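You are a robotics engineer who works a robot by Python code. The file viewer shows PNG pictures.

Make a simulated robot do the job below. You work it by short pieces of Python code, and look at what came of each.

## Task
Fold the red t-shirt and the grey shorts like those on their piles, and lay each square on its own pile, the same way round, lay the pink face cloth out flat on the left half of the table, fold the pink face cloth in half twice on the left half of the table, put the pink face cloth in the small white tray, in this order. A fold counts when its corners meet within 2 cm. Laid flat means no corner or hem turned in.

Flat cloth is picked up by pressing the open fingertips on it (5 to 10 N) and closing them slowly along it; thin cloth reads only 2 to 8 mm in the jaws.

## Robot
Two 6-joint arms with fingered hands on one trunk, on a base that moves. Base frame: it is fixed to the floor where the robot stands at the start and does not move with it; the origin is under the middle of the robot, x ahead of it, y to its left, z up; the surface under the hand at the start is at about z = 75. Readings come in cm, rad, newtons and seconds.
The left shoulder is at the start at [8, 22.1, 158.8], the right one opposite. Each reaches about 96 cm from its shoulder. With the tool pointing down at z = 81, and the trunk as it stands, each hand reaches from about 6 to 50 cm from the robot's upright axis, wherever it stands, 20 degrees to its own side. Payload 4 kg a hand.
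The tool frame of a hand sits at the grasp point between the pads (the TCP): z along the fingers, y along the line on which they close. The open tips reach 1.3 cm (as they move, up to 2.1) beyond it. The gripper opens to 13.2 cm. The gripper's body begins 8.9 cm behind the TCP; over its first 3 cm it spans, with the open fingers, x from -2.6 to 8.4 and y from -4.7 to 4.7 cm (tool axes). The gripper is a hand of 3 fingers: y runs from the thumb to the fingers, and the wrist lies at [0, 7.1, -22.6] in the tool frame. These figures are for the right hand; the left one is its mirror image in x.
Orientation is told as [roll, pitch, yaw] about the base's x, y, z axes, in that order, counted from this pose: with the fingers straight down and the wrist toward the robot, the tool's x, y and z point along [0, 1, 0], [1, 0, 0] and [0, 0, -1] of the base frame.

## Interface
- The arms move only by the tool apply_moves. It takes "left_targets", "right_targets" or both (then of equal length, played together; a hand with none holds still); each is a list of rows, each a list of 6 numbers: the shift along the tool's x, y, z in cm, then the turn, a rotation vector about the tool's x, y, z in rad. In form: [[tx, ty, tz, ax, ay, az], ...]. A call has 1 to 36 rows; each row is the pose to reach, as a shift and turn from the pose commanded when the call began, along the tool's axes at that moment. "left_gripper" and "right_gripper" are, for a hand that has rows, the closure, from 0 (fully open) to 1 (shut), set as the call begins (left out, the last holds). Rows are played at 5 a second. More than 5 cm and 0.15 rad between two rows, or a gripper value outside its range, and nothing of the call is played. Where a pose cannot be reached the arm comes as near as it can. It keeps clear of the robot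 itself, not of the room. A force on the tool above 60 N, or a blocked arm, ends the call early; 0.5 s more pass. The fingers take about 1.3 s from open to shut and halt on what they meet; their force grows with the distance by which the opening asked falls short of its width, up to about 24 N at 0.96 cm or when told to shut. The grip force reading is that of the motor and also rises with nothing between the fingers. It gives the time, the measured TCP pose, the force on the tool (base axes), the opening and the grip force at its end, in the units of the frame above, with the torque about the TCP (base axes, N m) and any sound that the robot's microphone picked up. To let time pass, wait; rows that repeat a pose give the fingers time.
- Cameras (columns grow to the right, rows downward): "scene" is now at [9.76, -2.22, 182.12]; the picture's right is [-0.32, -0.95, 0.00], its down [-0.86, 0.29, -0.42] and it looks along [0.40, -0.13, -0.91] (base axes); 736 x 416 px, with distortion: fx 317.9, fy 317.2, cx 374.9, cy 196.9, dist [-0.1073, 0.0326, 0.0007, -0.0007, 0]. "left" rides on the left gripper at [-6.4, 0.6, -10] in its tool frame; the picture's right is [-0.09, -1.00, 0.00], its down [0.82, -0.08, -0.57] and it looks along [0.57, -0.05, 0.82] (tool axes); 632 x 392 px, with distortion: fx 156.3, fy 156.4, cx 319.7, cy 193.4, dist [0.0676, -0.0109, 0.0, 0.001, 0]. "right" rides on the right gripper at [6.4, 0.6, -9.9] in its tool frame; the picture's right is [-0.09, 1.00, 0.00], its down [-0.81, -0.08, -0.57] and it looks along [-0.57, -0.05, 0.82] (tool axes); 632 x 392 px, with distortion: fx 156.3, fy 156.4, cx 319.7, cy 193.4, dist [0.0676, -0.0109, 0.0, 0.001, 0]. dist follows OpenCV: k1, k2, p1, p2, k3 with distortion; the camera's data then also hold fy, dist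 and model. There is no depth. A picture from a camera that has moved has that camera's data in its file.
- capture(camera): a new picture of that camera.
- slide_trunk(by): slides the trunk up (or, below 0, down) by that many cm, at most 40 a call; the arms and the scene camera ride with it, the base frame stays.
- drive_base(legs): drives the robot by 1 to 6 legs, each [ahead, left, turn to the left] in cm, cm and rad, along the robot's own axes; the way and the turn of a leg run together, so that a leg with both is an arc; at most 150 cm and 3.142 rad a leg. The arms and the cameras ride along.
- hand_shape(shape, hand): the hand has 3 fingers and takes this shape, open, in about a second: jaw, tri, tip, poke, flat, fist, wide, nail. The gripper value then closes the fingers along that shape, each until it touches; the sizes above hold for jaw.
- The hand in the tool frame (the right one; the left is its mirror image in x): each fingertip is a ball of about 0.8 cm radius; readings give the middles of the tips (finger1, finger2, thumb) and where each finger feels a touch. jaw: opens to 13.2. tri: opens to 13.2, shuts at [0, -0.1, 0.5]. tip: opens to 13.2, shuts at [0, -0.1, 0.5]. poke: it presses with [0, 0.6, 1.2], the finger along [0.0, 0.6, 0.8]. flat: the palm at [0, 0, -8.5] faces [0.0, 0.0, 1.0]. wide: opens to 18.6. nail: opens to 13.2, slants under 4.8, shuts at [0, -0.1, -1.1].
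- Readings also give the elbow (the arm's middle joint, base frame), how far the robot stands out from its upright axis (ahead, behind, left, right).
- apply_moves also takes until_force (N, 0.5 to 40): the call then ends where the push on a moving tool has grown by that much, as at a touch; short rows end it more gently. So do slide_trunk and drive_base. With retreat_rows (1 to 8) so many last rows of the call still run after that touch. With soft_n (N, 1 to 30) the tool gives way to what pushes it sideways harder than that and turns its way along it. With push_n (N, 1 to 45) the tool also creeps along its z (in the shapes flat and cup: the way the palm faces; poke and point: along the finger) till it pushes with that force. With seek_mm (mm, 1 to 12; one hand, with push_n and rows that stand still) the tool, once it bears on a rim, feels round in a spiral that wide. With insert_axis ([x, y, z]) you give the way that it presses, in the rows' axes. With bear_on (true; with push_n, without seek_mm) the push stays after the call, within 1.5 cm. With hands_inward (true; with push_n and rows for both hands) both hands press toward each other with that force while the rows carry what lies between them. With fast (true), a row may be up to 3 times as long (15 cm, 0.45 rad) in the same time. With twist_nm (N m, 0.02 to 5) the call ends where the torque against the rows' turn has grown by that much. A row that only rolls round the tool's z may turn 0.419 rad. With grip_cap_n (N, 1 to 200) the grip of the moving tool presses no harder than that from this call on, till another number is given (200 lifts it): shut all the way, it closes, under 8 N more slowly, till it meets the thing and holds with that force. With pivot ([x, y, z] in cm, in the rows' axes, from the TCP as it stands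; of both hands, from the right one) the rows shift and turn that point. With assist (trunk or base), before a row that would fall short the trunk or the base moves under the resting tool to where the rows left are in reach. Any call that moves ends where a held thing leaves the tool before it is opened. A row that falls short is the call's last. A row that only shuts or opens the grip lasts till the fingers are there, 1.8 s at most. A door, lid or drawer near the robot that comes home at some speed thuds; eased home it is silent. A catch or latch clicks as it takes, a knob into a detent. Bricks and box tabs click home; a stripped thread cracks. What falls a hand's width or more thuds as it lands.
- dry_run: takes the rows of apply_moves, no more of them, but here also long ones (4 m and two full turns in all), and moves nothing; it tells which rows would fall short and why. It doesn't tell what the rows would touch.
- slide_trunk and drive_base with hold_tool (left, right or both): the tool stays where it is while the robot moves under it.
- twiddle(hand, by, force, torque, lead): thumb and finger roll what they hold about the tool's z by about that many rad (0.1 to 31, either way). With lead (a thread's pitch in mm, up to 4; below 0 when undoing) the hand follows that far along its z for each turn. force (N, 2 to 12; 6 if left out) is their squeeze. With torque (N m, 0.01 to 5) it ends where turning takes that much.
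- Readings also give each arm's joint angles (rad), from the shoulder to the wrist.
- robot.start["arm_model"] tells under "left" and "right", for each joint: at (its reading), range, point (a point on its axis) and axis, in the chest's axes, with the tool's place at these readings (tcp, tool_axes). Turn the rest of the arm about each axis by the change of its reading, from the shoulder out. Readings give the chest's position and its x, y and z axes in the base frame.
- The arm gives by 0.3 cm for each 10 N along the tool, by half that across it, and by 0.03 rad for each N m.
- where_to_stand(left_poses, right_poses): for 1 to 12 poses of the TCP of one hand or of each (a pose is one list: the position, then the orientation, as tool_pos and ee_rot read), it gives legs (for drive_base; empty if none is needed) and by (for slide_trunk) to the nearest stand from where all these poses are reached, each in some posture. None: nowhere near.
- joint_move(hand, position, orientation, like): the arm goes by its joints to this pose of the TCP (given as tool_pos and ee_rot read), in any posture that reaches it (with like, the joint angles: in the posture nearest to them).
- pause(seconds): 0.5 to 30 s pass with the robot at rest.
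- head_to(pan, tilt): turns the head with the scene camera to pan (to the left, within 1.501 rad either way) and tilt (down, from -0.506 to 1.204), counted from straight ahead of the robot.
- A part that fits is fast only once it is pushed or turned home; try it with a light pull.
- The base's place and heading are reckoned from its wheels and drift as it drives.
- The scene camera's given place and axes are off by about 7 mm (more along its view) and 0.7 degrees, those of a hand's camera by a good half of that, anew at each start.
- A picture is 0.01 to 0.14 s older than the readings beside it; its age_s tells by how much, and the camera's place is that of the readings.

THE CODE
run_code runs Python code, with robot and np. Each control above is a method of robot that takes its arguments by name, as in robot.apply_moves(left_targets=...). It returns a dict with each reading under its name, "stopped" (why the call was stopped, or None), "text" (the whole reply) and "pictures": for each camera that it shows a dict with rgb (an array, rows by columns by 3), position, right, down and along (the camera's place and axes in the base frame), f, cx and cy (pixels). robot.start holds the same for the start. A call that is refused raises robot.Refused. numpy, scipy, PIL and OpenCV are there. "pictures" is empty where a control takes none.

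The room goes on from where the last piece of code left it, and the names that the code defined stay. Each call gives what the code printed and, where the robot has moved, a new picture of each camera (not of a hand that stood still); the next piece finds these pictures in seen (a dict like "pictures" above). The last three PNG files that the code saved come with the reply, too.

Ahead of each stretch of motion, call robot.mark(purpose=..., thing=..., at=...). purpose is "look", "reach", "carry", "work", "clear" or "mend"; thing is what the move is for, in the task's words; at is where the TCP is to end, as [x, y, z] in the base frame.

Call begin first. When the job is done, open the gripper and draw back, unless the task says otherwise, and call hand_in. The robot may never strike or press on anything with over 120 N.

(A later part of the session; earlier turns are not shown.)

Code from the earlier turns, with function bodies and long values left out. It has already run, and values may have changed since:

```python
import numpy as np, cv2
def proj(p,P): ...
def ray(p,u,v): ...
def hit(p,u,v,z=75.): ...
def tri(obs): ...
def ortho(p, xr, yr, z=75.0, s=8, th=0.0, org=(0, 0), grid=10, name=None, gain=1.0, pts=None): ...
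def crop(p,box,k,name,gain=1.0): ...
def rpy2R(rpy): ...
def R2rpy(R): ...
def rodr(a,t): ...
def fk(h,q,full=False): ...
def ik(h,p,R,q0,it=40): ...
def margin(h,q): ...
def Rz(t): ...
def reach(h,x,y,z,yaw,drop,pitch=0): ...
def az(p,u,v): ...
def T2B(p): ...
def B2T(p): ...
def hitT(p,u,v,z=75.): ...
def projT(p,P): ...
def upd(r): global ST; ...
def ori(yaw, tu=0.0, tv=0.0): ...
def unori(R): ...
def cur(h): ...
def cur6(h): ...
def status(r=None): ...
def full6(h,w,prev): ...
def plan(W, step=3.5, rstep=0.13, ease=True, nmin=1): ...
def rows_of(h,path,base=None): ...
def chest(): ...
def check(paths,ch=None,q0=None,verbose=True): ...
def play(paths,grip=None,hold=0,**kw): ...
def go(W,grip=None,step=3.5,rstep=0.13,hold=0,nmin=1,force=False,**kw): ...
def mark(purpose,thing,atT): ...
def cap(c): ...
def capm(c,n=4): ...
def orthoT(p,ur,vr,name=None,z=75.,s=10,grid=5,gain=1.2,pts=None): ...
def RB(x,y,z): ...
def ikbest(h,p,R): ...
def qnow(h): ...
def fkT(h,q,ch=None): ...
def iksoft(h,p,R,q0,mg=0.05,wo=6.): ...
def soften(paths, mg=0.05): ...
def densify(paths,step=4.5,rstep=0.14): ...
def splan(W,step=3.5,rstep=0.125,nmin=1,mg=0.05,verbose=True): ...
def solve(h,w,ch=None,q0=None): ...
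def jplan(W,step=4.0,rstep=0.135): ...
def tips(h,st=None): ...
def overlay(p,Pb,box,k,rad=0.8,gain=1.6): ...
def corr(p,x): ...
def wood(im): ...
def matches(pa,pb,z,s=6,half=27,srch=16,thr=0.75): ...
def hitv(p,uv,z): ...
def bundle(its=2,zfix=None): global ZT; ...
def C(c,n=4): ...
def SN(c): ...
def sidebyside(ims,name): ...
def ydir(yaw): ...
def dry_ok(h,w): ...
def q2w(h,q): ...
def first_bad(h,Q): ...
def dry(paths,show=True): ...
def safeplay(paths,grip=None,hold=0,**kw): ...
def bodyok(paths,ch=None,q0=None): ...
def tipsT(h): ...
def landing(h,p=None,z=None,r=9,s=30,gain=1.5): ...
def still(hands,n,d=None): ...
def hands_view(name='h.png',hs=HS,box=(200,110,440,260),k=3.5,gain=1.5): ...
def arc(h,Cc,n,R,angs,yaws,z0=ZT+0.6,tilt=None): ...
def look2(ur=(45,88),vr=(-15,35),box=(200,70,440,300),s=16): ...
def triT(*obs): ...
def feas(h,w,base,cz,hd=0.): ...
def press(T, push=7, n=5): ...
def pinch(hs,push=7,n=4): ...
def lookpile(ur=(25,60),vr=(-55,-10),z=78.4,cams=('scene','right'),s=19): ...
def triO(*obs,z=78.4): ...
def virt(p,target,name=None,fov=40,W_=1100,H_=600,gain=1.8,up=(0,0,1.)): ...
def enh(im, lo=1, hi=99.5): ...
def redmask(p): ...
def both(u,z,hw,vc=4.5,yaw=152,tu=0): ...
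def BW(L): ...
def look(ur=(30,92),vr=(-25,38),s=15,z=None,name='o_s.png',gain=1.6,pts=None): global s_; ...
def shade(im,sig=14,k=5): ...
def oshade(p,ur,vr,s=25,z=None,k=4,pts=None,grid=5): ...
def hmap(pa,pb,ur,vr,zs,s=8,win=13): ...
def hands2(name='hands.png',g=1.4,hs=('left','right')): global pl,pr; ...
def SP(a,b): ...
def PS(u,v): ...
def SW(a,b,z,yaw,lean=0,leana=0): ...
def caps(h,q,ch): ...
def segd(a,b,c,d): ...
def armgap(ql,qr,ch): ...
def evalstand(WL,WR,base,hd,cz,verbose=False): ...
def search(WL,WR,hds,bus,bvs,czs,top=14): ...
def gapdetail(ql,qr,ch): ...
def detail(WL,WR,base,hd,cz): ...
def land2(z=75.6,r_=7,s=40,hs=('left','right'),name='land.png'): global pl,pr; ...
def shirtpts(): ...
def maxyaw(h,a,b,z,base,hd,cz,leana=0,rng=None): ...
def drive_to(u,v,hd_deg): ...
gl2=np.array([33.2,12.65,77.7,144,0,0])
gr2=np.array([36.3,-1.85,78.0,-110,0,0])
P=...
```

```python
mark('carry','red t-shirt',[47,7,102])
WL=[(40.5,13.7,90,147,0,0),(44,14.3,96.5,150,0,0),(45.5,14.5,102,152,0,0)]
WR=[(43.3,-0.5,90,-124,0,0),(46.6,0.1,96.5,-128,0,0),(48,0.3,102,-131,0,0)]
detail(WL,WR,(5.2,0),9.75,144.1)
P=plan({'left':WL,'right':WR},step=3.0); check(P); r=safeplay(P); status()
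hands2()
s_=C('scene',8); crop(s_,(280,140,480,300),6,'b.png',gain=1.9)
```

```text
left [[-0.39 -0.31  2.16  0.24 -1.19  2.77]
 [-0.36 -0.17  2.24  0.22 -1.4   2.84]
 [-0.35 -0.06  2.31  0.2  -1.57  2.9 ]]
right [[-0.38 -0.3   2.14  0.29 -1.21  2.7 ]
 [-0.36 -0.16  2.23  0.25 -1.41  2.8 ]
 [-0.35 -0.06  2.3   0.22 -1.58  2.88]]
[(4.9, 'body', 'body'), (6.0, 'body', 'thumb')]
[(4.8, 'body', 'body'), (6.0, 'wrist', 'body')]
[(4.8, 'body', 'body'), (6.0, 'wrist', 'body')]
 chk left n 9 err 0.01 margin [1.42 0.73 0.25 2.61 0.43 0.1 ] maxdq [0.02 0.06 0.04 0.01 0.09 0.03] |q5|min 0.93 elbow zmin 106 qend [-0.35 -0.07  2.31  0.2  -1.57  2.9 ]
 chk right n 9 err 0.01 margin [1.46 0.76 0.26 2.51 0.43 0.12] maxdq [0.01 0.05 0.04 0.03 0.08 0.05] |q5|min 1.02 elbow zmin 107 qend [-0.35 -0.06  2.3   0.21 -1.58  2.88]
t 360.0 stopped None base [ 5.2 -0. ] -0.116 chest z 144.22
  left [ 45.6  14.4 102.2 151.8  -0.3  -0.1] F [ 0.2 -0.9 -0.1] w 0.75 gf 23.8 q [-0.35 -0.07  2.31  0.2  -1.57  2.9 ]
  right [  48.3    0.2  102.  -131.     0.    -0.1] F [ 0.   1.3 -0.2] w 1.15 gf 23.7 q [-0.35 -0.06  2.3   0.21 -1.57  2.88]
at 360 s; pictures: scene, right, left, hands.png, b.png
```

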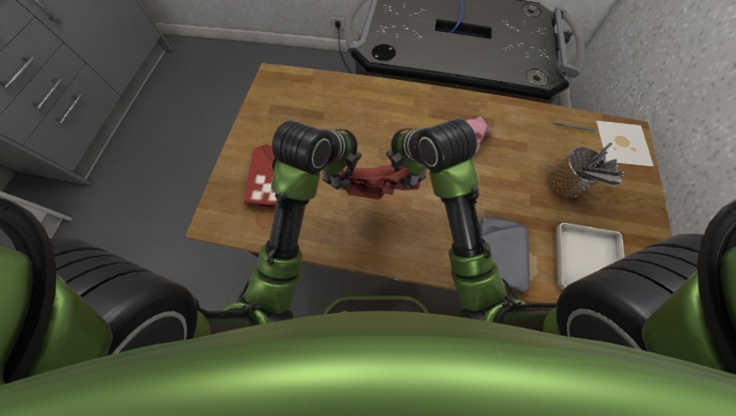

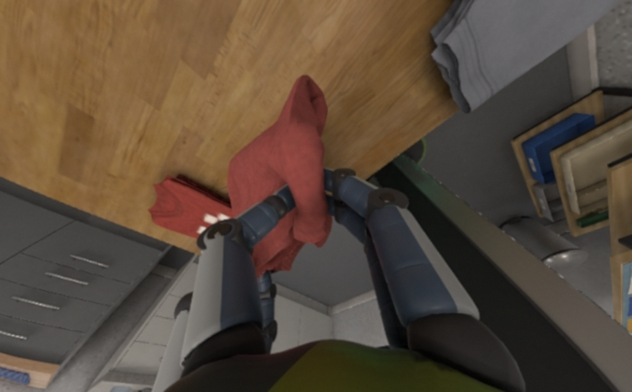

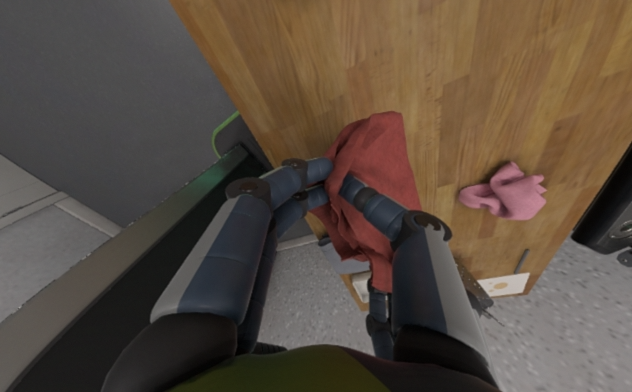

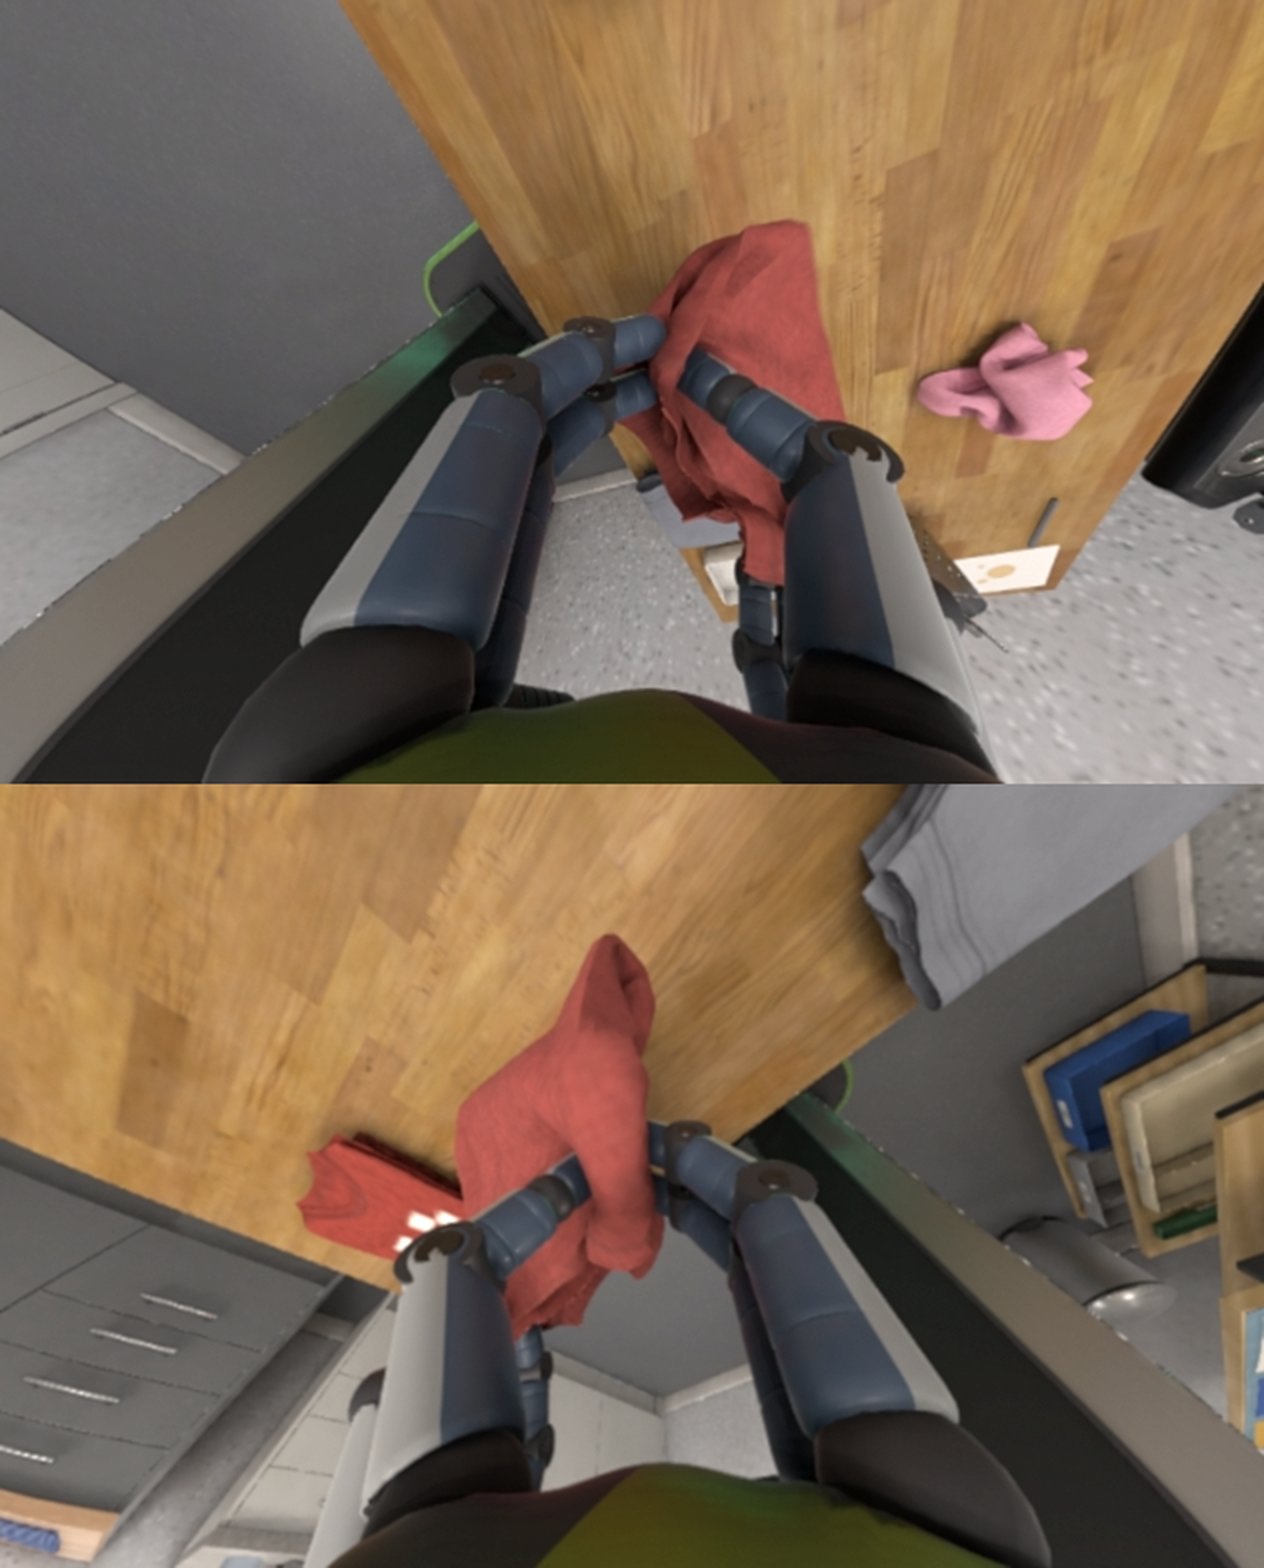

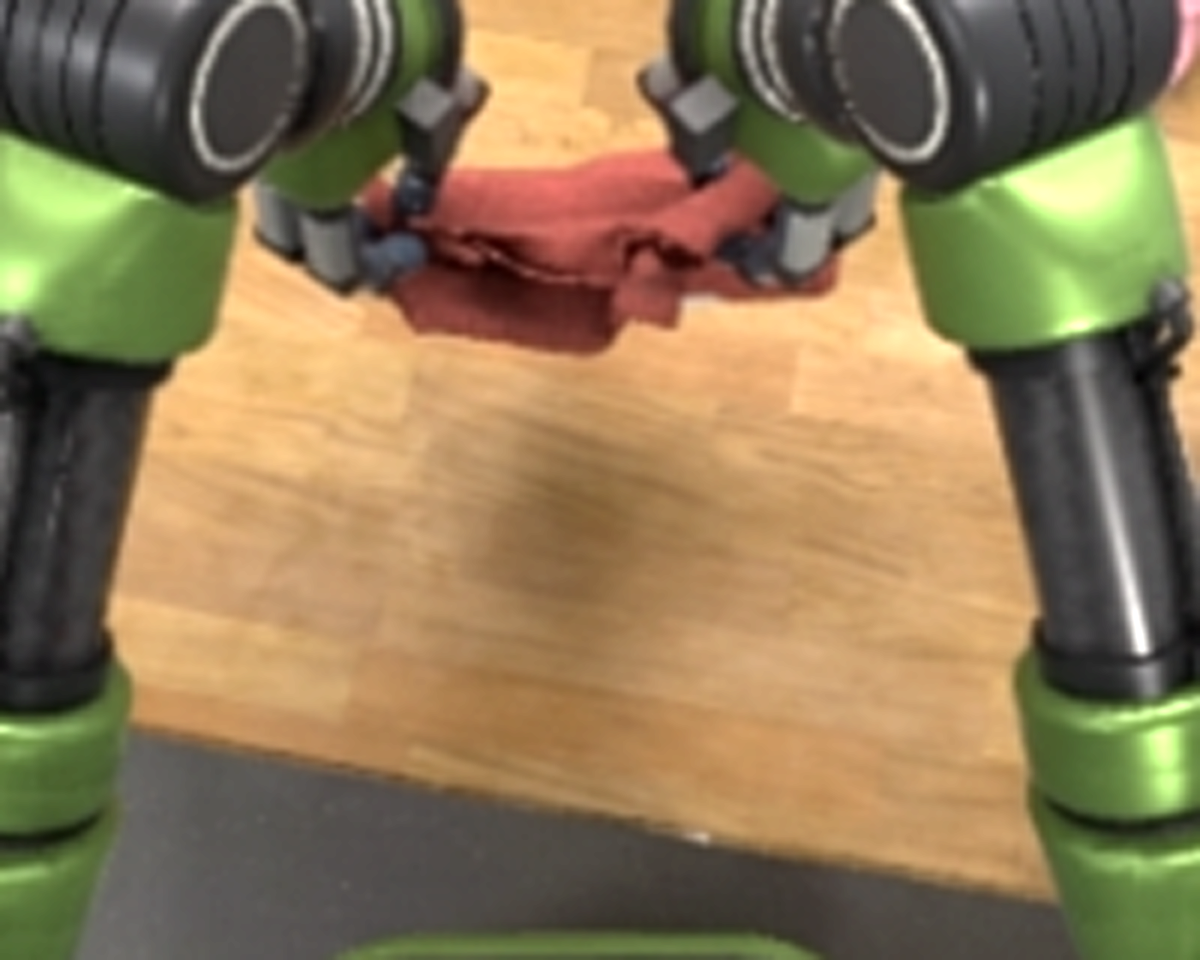

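```python
pr=C('right',8); pl=C('left',8)
print('right bottom',triT((s_,280+832/6-0.5,140+285/6-0.5),(pr,305,74)))
print('left bottom',triT((pl,402,112),(pr,231,160)))
print('left bottom2',triT((pl,372,114),(pr,231,160)))
crop(pr,(200,50,380,290),4,'a.png',gain=1.7)
crop(pl,(280,90,460,310),4,'c.png',gain=1.7)
```

```text
right bottom (array([55.2, -4. , 83.9]), array([0.39, 0.39]))
left bottom (array([56.4, 12.7, 88.2]), array([0.12, 0.12]))
left bottom2 (array([54.9, 13.7, 86.3]), array([1.62, 1.62]))
at 360 s; pictures: a.png, c.png
```

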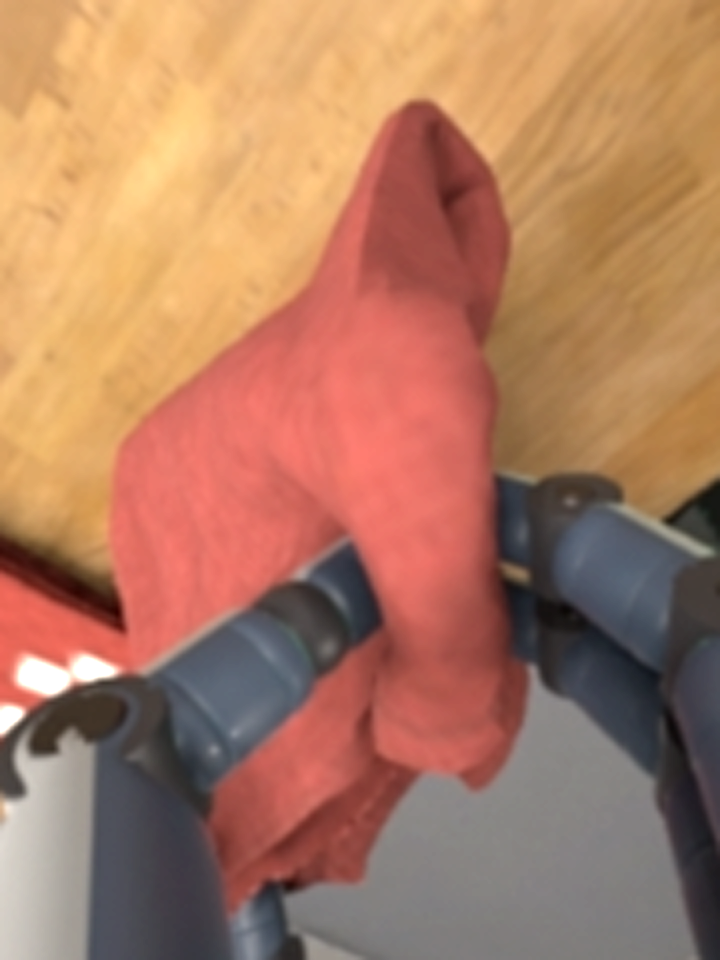

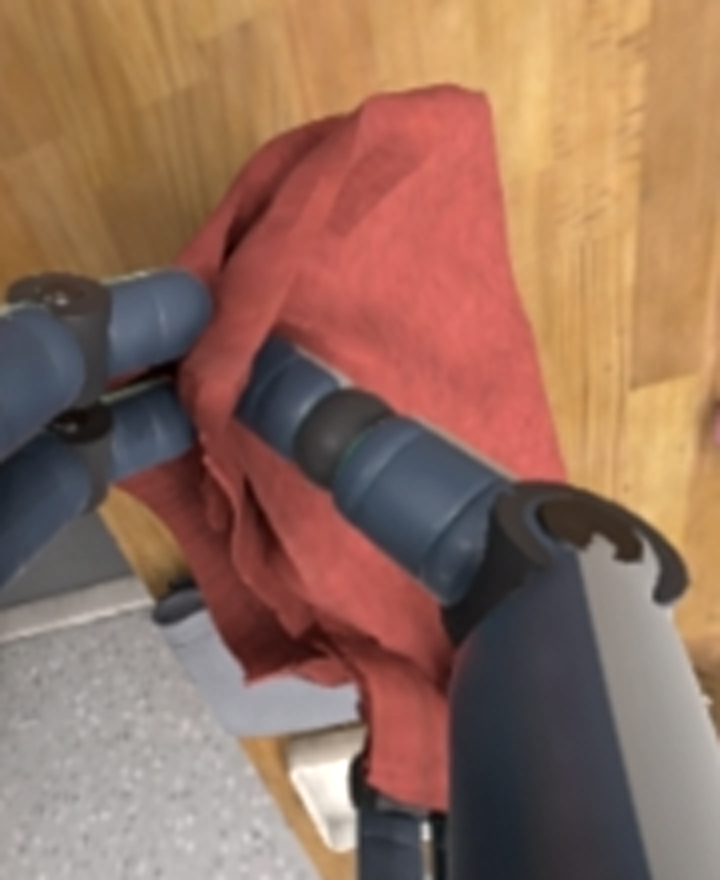

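```python
for z in (10,20,30,40):
    print(z,'front',np.round(hitT(s_,375,298,z),1),'fl',np.round(hitT(s_,326,312,z),1),'fr',np.round(hitT(s_,428,312,z),1),'| leftcam',np.round(hitT(pl,236,113,z),1),np.round(hitT(pl,213,137,z),1),'| rightcam',np.round(hitT(pr,426,146,z),1))
NP=np.array([44.9,40.2]); PP=np.radians(7.5)
def PW(a,b,z,yaw,leana=0,lean=0):
    p=NP+a*np.array([np.cos(PP),np.sin(PP)])+b*np.array([-np.sin(PP),np.cos(PP)])
    return np.array([p[0],p[1],z,yaw+np.degrees(PP),-lean*np.sin(PP)+leana*np.cos(PP),lean*np.cos(PP)+leana*np.sin(PP)])
for base,hd,cz in [((12,28),14,144.1),((12,28),14,139),((15,27),18,144.1),((15,27),18,140)]:
    print(base,hd,cz)
    for (a,z,ln) in [(5,95,-5),(10,92,-20),(14,87,-32),(16.5,82,-45)]:
        row=[]
        for h,b,da,sg in (('left',6.9,0.9,1),('right',-7.1,-0.9,-1)):
            ok=[y for y in range(100,200,5) if feas(h,PW(a+da,b,z,sg*y,ln),base,cz,np.radians(hd))[0]]
            row.append((min(ok),max(ok)) if ok else None)
        print('  ',a,z,ln,row)
```

```text
10 front [28.8  4.2 10. ] fl [18.4 26.2 10. ] fr [ 26.3 -21.8  10. ] | leftcam [-3.4 24.4 10. ] [-25.7  18.9  10. ] | rightcam [-19.1 -27.8  10. ]
20 front [27.8  4.1 20. ] fl [18.1 24.6 20. ] fr [ 25.5 -20.3  20. ] | leftcam [ 1.6 24.  20. ] [-18.5  19.1  20. ] | rightcam [-12.  -25.5  20. ]
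30 front [26.9  3.9 30. ] fl [17.8 23.1 30. ] fr [ 24.7 -18.9  30. ] | leftcam [ 6.7 23.6 30. ] [-11.2  19.2  30. ] | rightcam [ -4.9 -23.2  30. ]
40 front [26.   3.7 40. ] fl [17.6 21.5 40. ] fr [ 24.  -17.4  40. ] | leftcam [11.7 23.2 40. ] [-4.  19.3 40. ] | rightcam [  2.1 -20.9  40. ]
(12, 28) 14 144.1
   5 95 -5 [(100, 155), (100, 130)]
   10 92 -20 [(100, 155), (100, 135)]
   14 87 -32 [(100, 155), (100, 140)]
   16.5 82 -45 [(145, 160), (105, 145)]
(12, 28) 14 139
   5 95 -5 [(100, 155), (100, 130)]
   10 92 -20 [(110, 150), (100, 130)]
   14 87 -32 [(100, 155), (100, 135)]
   16.5 82 -45 [(110, 155), (100, 140)]
(15, 27) 18 144.1
   5 95 -5 [(100, 155), (100, 125)]
   10 92 -20 [(100, 155), (100, 130)]
   14 87 -32 [(100, 155), (100, 135)]
   16.5 82 -45 [(130, 160), (100, 140)]
(15, 27) 18 140
   5 95 -5 [(100, 155), (100, 125)]
   10 92 -20 [(110, 155), (100, 130)]
   14 87 -32 [(100, 155), (100, 130)]
   16.5 82 -45 [(110, 160), (100, 135)]
at 360 s; pictures: none, as the robot has not moved
```

```python
AL=PW(-12.6,7.1,93.3,145,-6); AR=PW(-11.8,-7.1,92.3,-128,-6)
print(feas('left',AL,(0,27),144.1,np.radians(14)),feas('right',AR,(0,27),144.1,np.radians(14)))
for (a,z) in [(-12,92),(-8,93.3),(-2,94.3)]:
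    print([ (h,[y for y in range(100,200,5) if feas(h,PW(a,b,z,sg*y,-6),(0,27),144.1,np.radians(14))[0]][-1:]) for h,b,sg in (('left',7,1),('right',-7,-1))])
mark('carry','red t-shirt',((AL+AR)/2)[:3])
r=drive_to(0,27,14); status()
look((25,75),(15,65),18,z=78.4)
```

```text
(np.True_, array([-0.29491766, -0.30751211,  2.26633247,  0.29027318, -1.41724022,  2.76970773])) (np.True_, array([-0.49578279, -0.26849416,  2.20014902,  0.24676645, -1.34285399,  2.8912693 ]))
[('left', [155]), ('right', [130])]
[('left', [155]), ('right', [130])]
[('left', [155]), ('right', [135])]
leg [ 0.188 27.572  0.076]
t 362.9 stopped None base [-0.2 27.1] -0.046 chest z 144.13
  left [ 39.   44.7 102.  156.2  -0.2   0. ] F [-0.5 -1.3 -1.1] w 0.74 gf 24.0 q [-0.35 -0.07  2.31  0.2  -1.57  2.9 ]
  right [  42.7   30.6  102.  -126.9   -0.1   -0.1] F [ 0.2  1.7 -0.6] w 1.15 gf 23.5 q [-0.35 -0.06  2.3   0.21 -1.57  2.88]
at 363 s; pictures: scene, right, left, o_s.png
```

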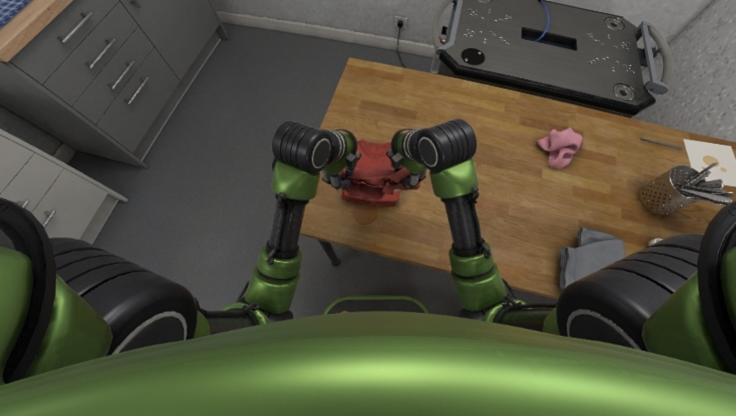

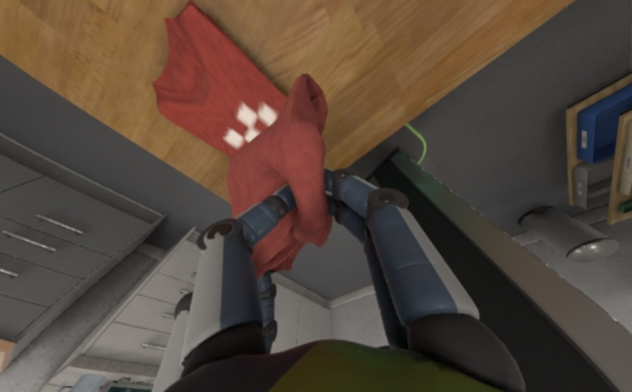

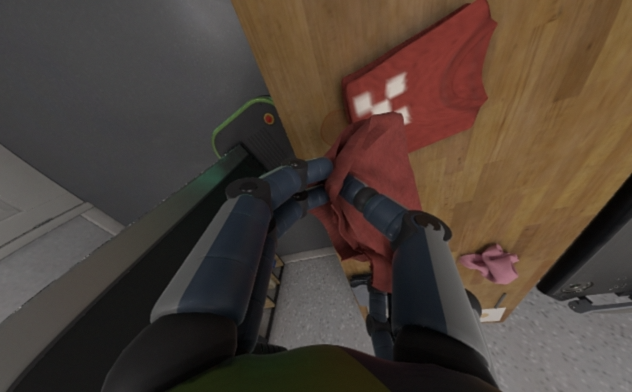

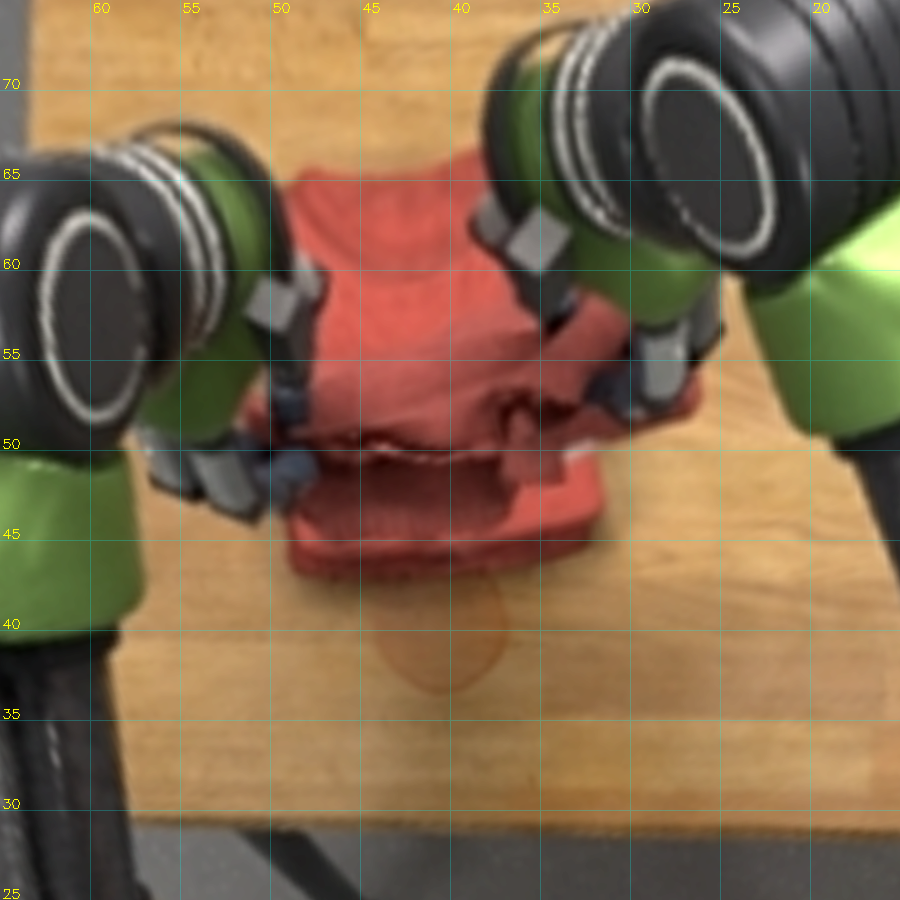

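```python
AL=PW(-12.6,8.3,93.6,146,-6); AR=PW(-11.8,-5.9,92.0,-128,-6)
P=plan({'left':[PW(-11.6,8.0,100,147,-2),AL],'right':[PW(-10.2,-6.2,99.2,-130,-2),AR]},step=2.8); check(P); print(bodyok(P))
r=safeplay(P); status()
hands2(); look((25,75),(15,65),18,z=76)
```

```text
chk left n 8 err 0.01 margin [1.52 0.84 0.14 2.57 0.43 0.11] maxdq [0.02 0.06 0.05 0.02 0.04 0.03] |q5|min 1.43 elbow zmin 106 qend [-0.27 -0.31  2.28  0.29 -1.43  2.76]
 chk right n 8 err 0.01 margin [1.34 0.9  0.22 2.63 0.43 0.05] maxdq [0.06 0.04 0.05 0.02 0.06 0.03] |q5|min 1.33 elbow zmin 107 qend [-0.52 -0.25  2.18  0.24 -1.33  2.91]
True
t 365.1 stopped None base [-0.2 27. ] -0.046 chest z 144.11
  left [ 31.   46.7  93.7 153.4  -6.1  -1. ] F [ 0.1 -0.4 -0.5] w 0.73 gf 24.1 q [-0.25 -0.32  2.28  0.3  -1.42  2.75]
  right [  33.9   32.5   92.  -120.6   -5.6   -0.7] F [-1.   0.7  0. ] w 1.14 gf 24.1 q [-0.53 -0.26  2.17  0.22 -1.31  2.91]
at 365 s; pictures: scene, right, left, hands.png, o_s.png
```

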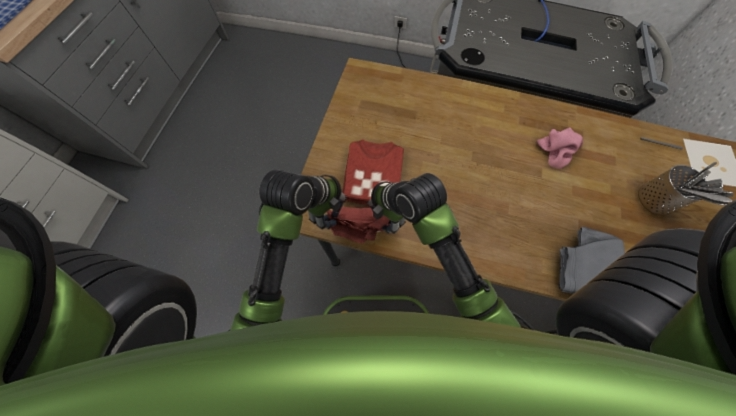

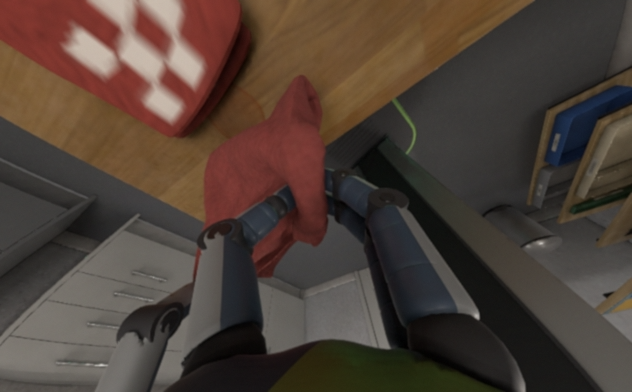

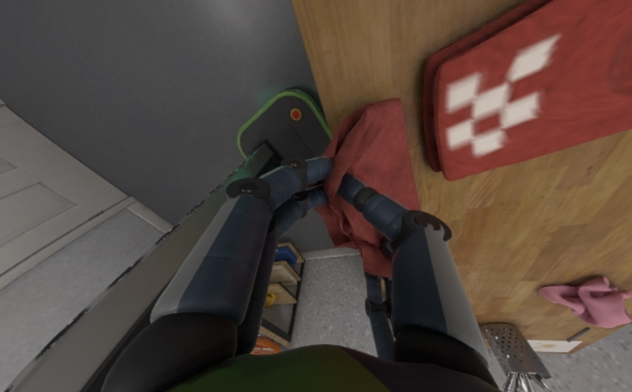

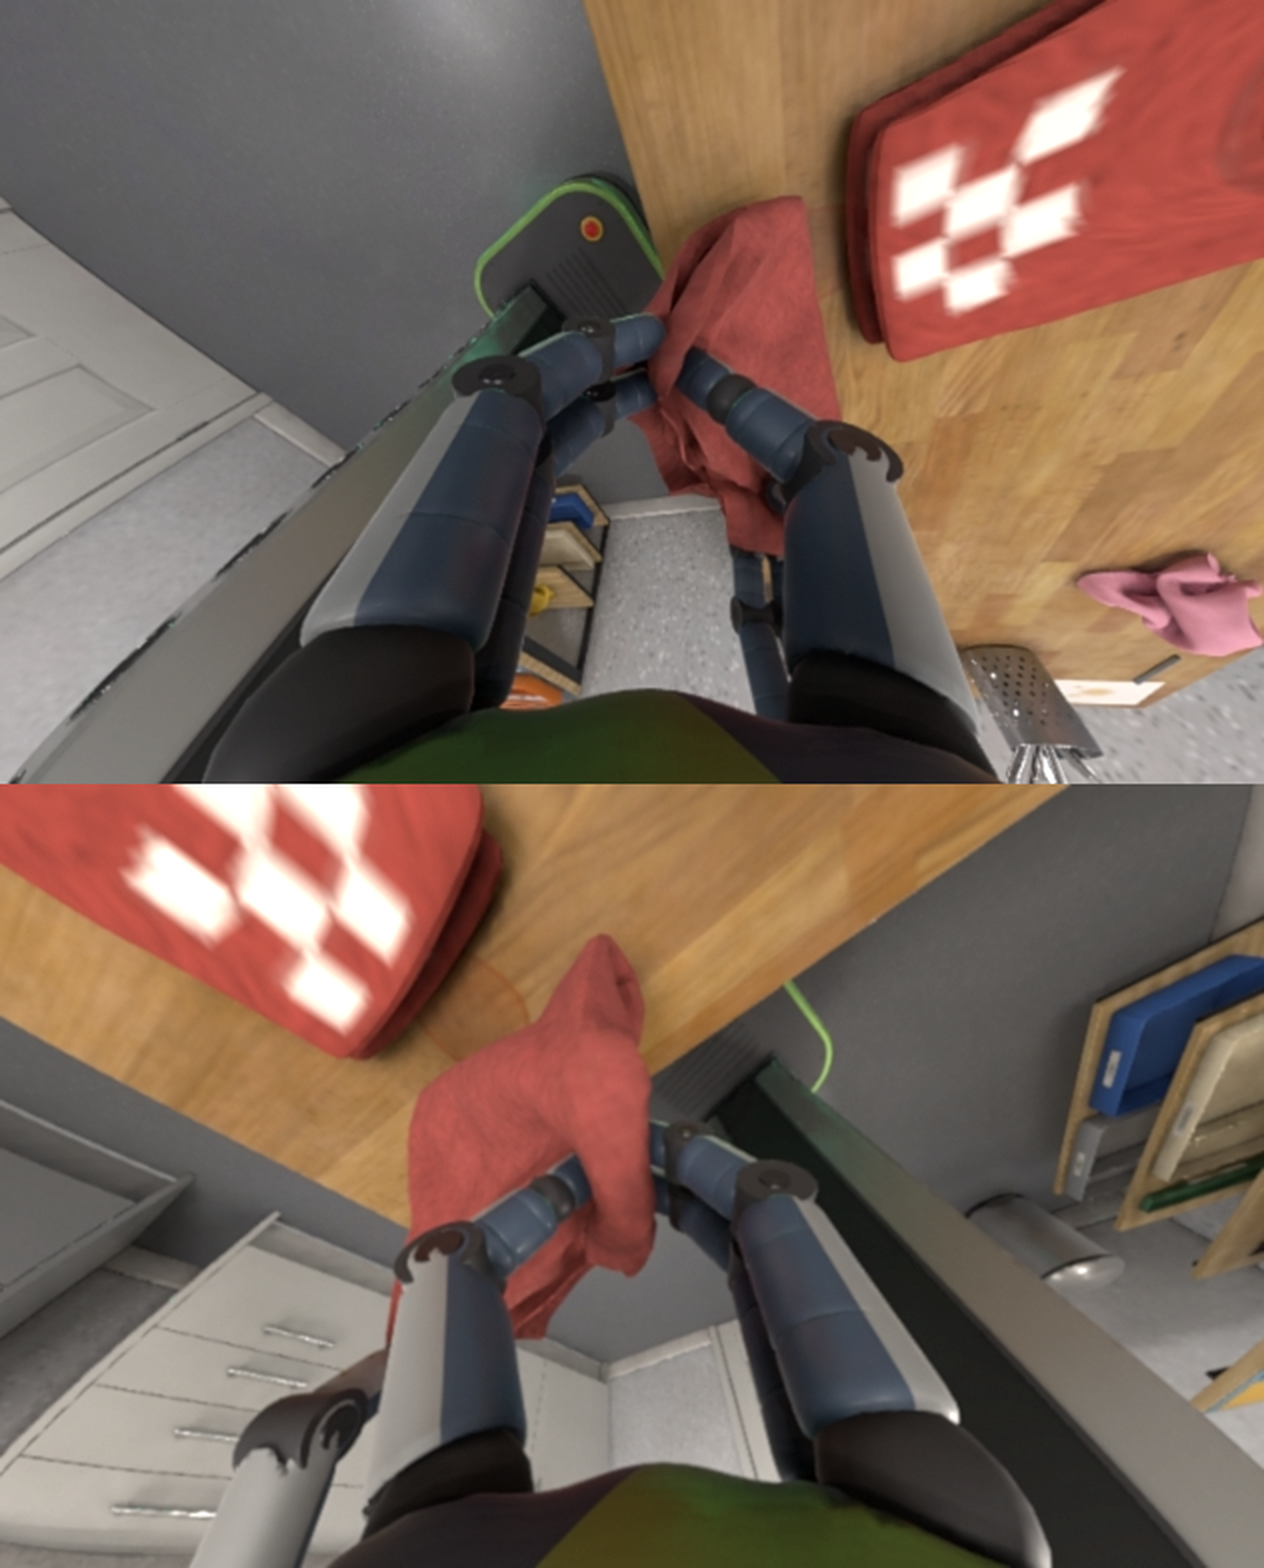

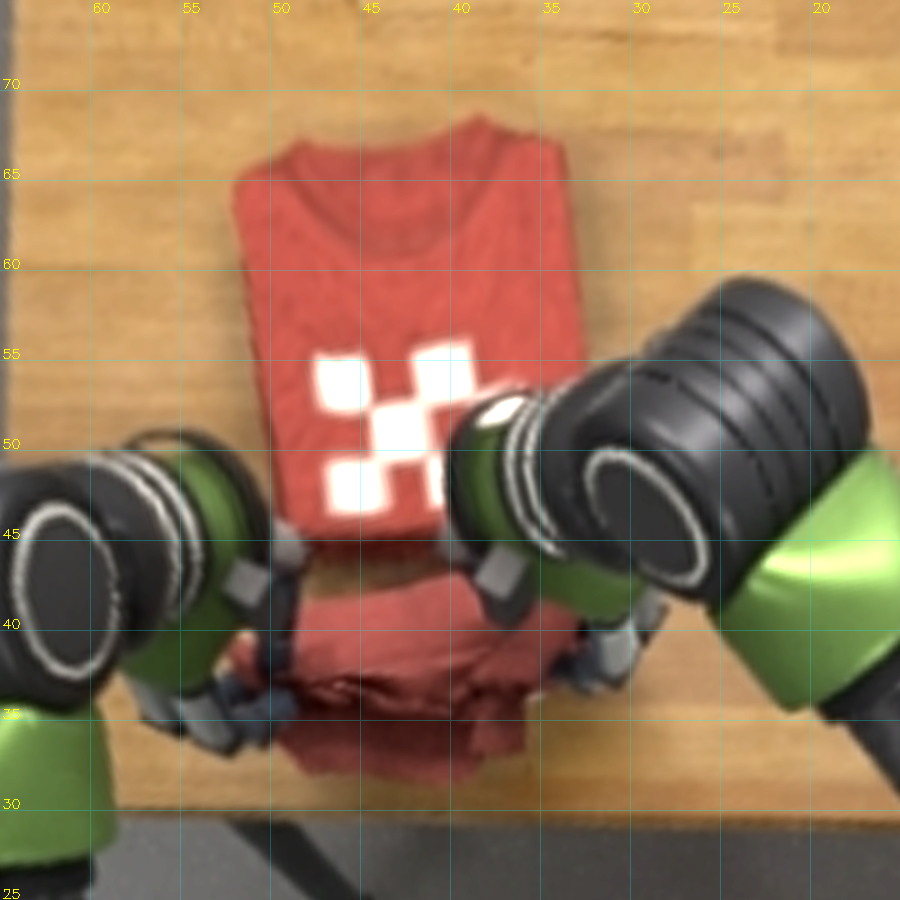

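```python
pr=C('right',8); pl=C('left',8); s_=C('scene',8)
print('left bottom',triT((pl,400,99),(pr,209,158)))
print('right bottom on table',np.round(hitT(pr,302,75,75.8),1),np.round(hitT(pr,302,75,77),1))
print('pile NL',triT((pl,441,63),(pr,172,135)), 'pile NR',triT((pl,449,179),(pr,240,10)))
a=orthoT(pl,(35,70),(25,58),None,z=78.4,s=18,gain=1.5); b=orthoT(s_,(35,70),(25,58),None,z=78.4,s=18,gain=1.5)
sidebyside([a,b],'a.png')
```

```text
left bottom (array([40.2, 46.8, 79.4]), array([0.03, 0.03]))
right bottom on table [39.9 30.1 75.8] [39.9 30.1 77. ]
pile NL (array([44.8, 48.5, 78.2]), array([0.05, 0.05])) pile NR (array([46.7, 31.8, 78.7]), array([0.04, 0.04]))
at 365 s; pictures: a.png
```

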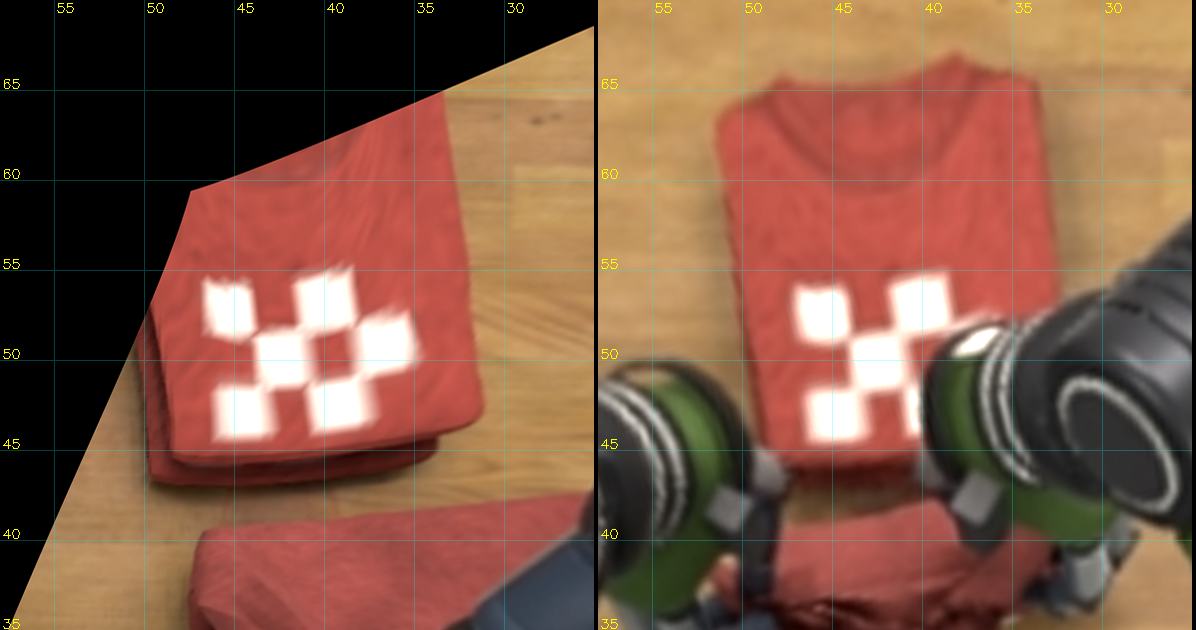

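```python
NP=np.array([45.3,40.0])
P=plan({'left':[PW(-11,8.3,92.2,146,-7),PW(-7.5,8.2,92.2,147,-9)],'right':[PW(-10.5,-5.9,91.8,-128,-7),PW(-7.3,-6.0,92.0,-129,-9)]},step=2.2); check(P); print(bodyok(P))
r=safeplay(P); status()
c=chest()[0]; r=drive_to(c[0]+11*np.cos(PP),c[1]+11*np.sin(PP),np.degrees(np.arctan2(chest()[1][1,0],chest()[1][0,0]))); status()
hands2(); look((25,75),(15,65),18,z=78.4)
```

```text
chk left n 5 err 0.01 margin [1.61 0.85 0.31 2.56 0.54 0.23] maxdq [0.01 0.06 0.06 0.01 0.02 0.01] |q5|min 1.42 elbow zmin 106 qend [-0.24 -0.14  2.09  0.3  -1.47  2.77]
 chk right n 5 err 0.01 margin [1.36 0.9  0.39 2.56 0.6  0.1 ] maxdq [0.03 0.04 0.04 0.02 0.03 0.02] |q5|min 1.31 elbow zmin 106 qend [-0.41 -0.12  2.06  0.3  -1.41  2.85]
True
t 366.9 stopped None base [-0.2 27. ] -0.046 chest z 144.11
  left [ 37.1  47.2  92.3 154.2  -8.5  -1. ] F [-0.2 -0.4 -0.8] w 0.72 gf 24.1 q [-0.24 -0.14  2.09  0.3  -1.45  2.76]
  right [  38.9   33.4   91.8 -121.4   -9.    -1.5] F [-0.5 -0.7 -1.2] w 1.09 gf 24.4 q [-0.42 -0.12  2.05  0.3  -1.4   2.86]
leg [10.932 -1.221  0.   ]
t 369.0 stopped None base [10.4 28.9] -0.044 chest z 144.1
  left [ 47.8  48.6  92.3 154.4  -8.4  -1.2] F [-0.6 -1.3 -0.5] w 0.72 gf 23.3 q [-0.24 -0.14  2.09  0.3  -1.45  2.76]
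  right [  49.5   34.8   91.9 -121.3   -9.1   -1.5] F [-1.3 -0.5 -0.7] w 1.09 gf 23.8 q [-0.42 -0.12  2.05  0.3  -1.4   2.85]
at 369 s; pictures: scene, right, left, hands.png, o_s.png
```

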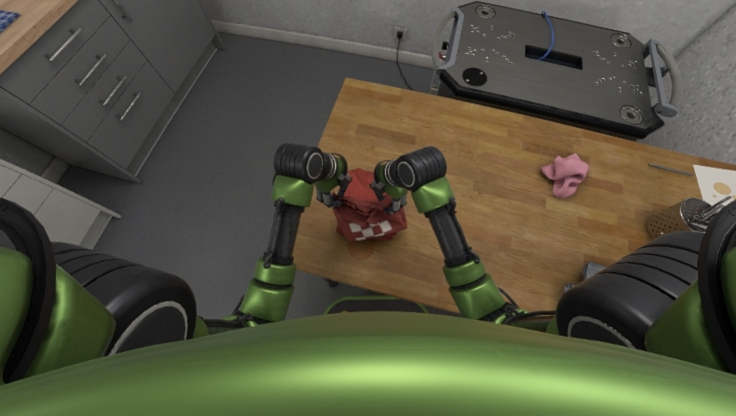

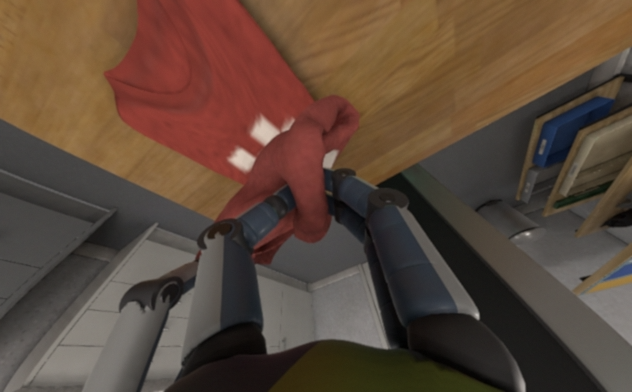

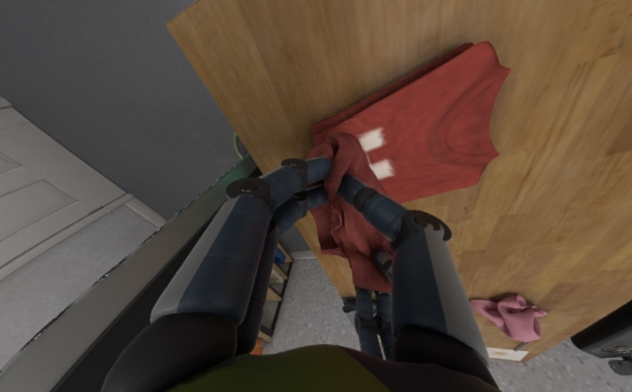

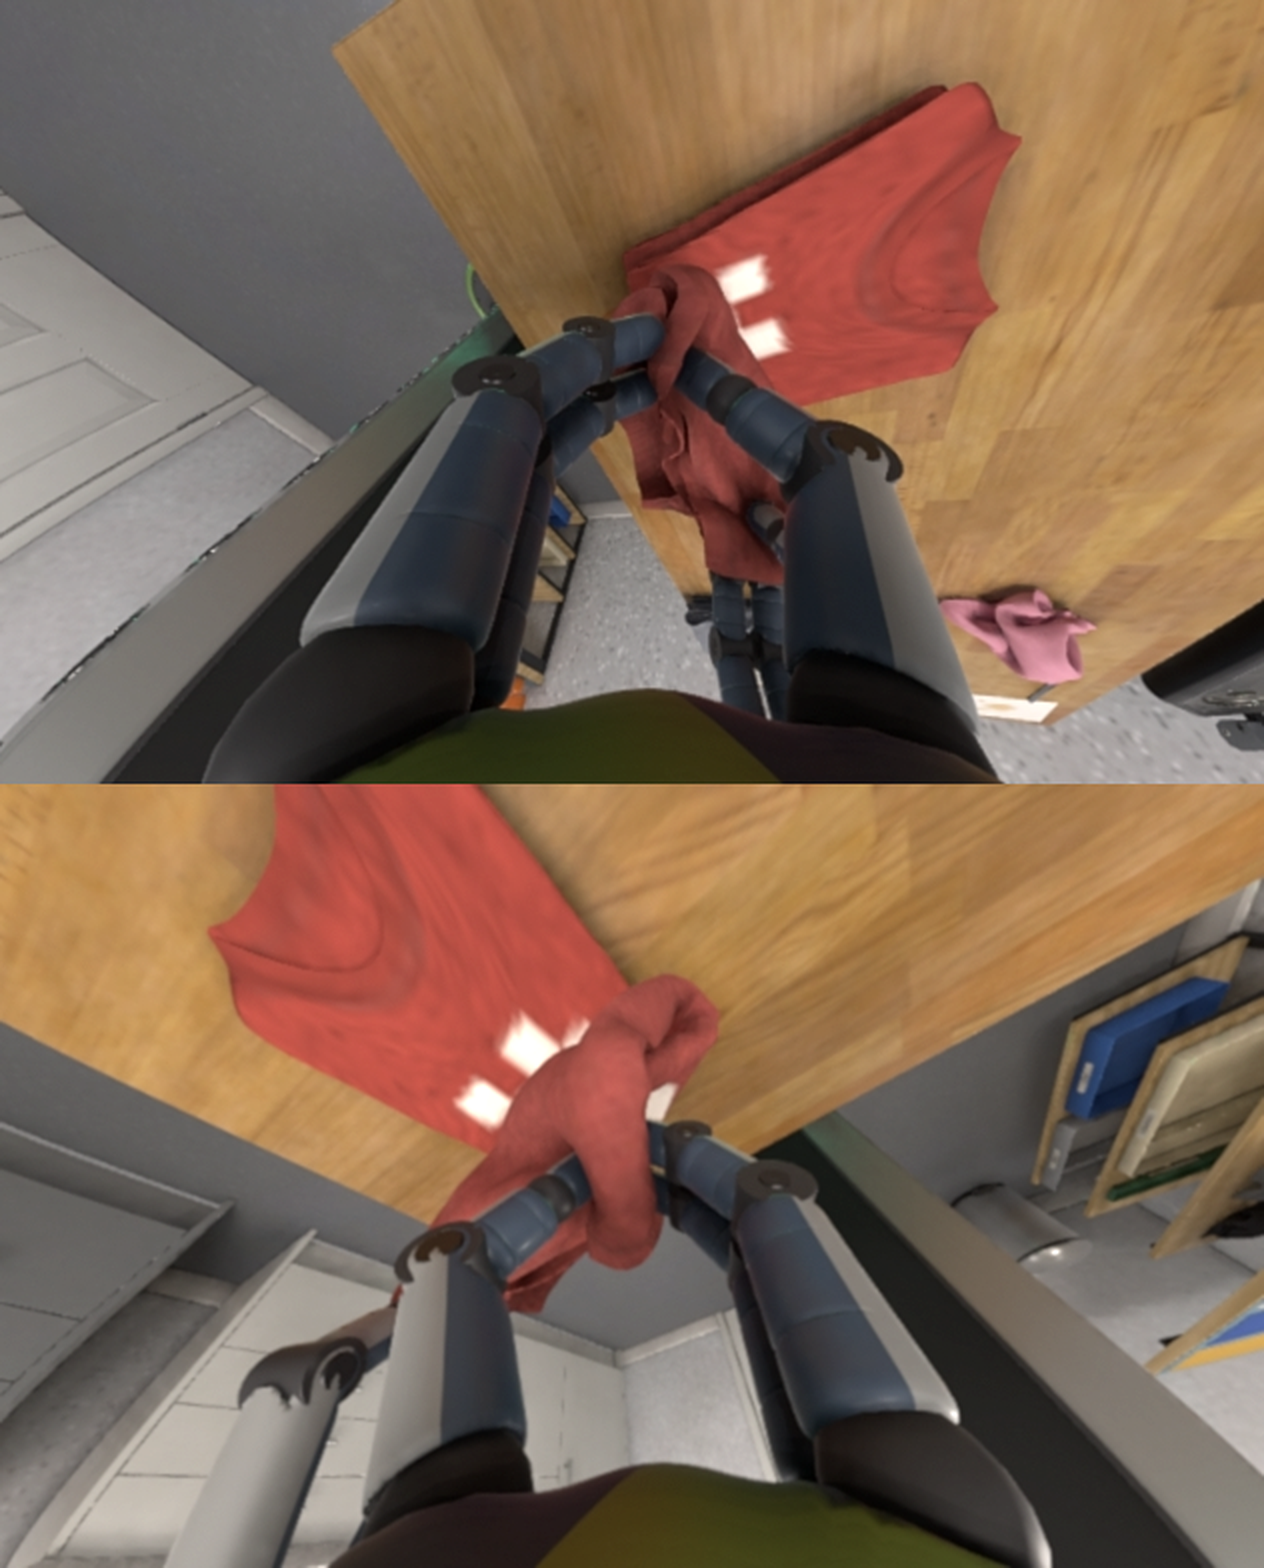

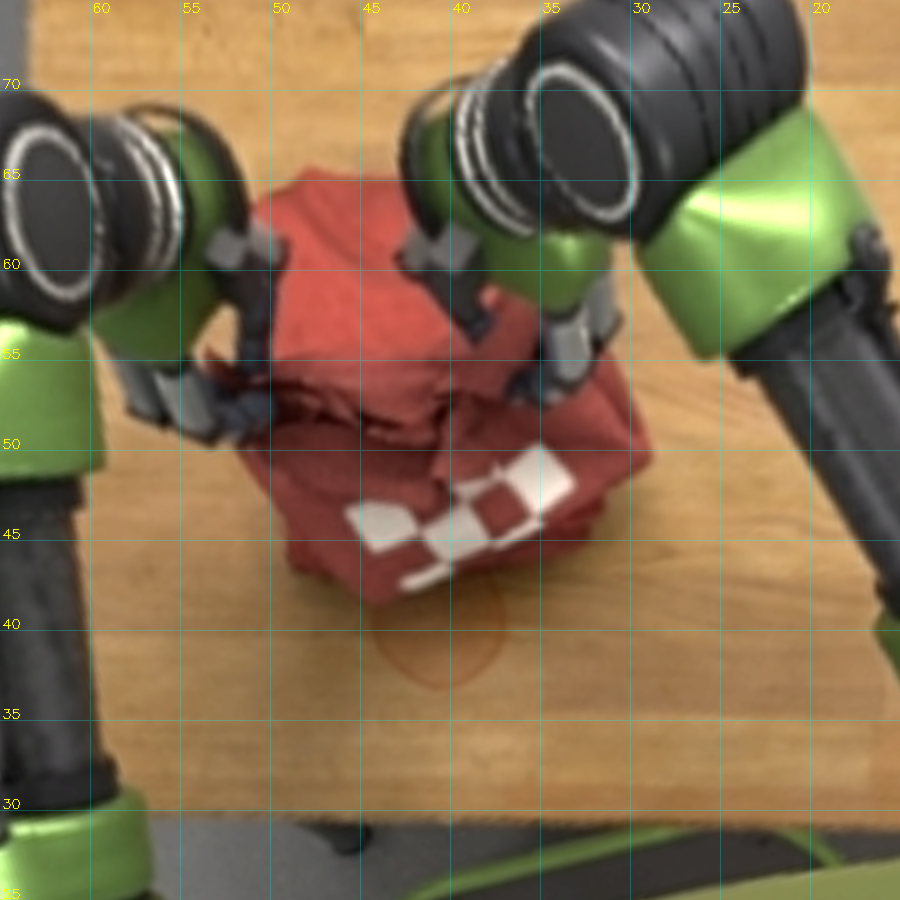

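```python
pr=C('right',8); pl=C('left',8); s_=C('scene',10)
crop(s_,(320,160,420,260),10,'b.png',gain=1.9)
crop(pr,(200,70,380,290),4,'a.png',gain=1.7)
print('right',triT((s_,406,227),(pr,358,114)))
print('left',triT((s_,349,241),(pl,306,160)))
```

```text
right (array([48.5, 28.9, 81.5]), array([0.06, 0.06]))
left (array([41.6, 44.6, 77. ]), array([0.16, 0.16]))
at 369 s; pictures: b.png, a.png
```

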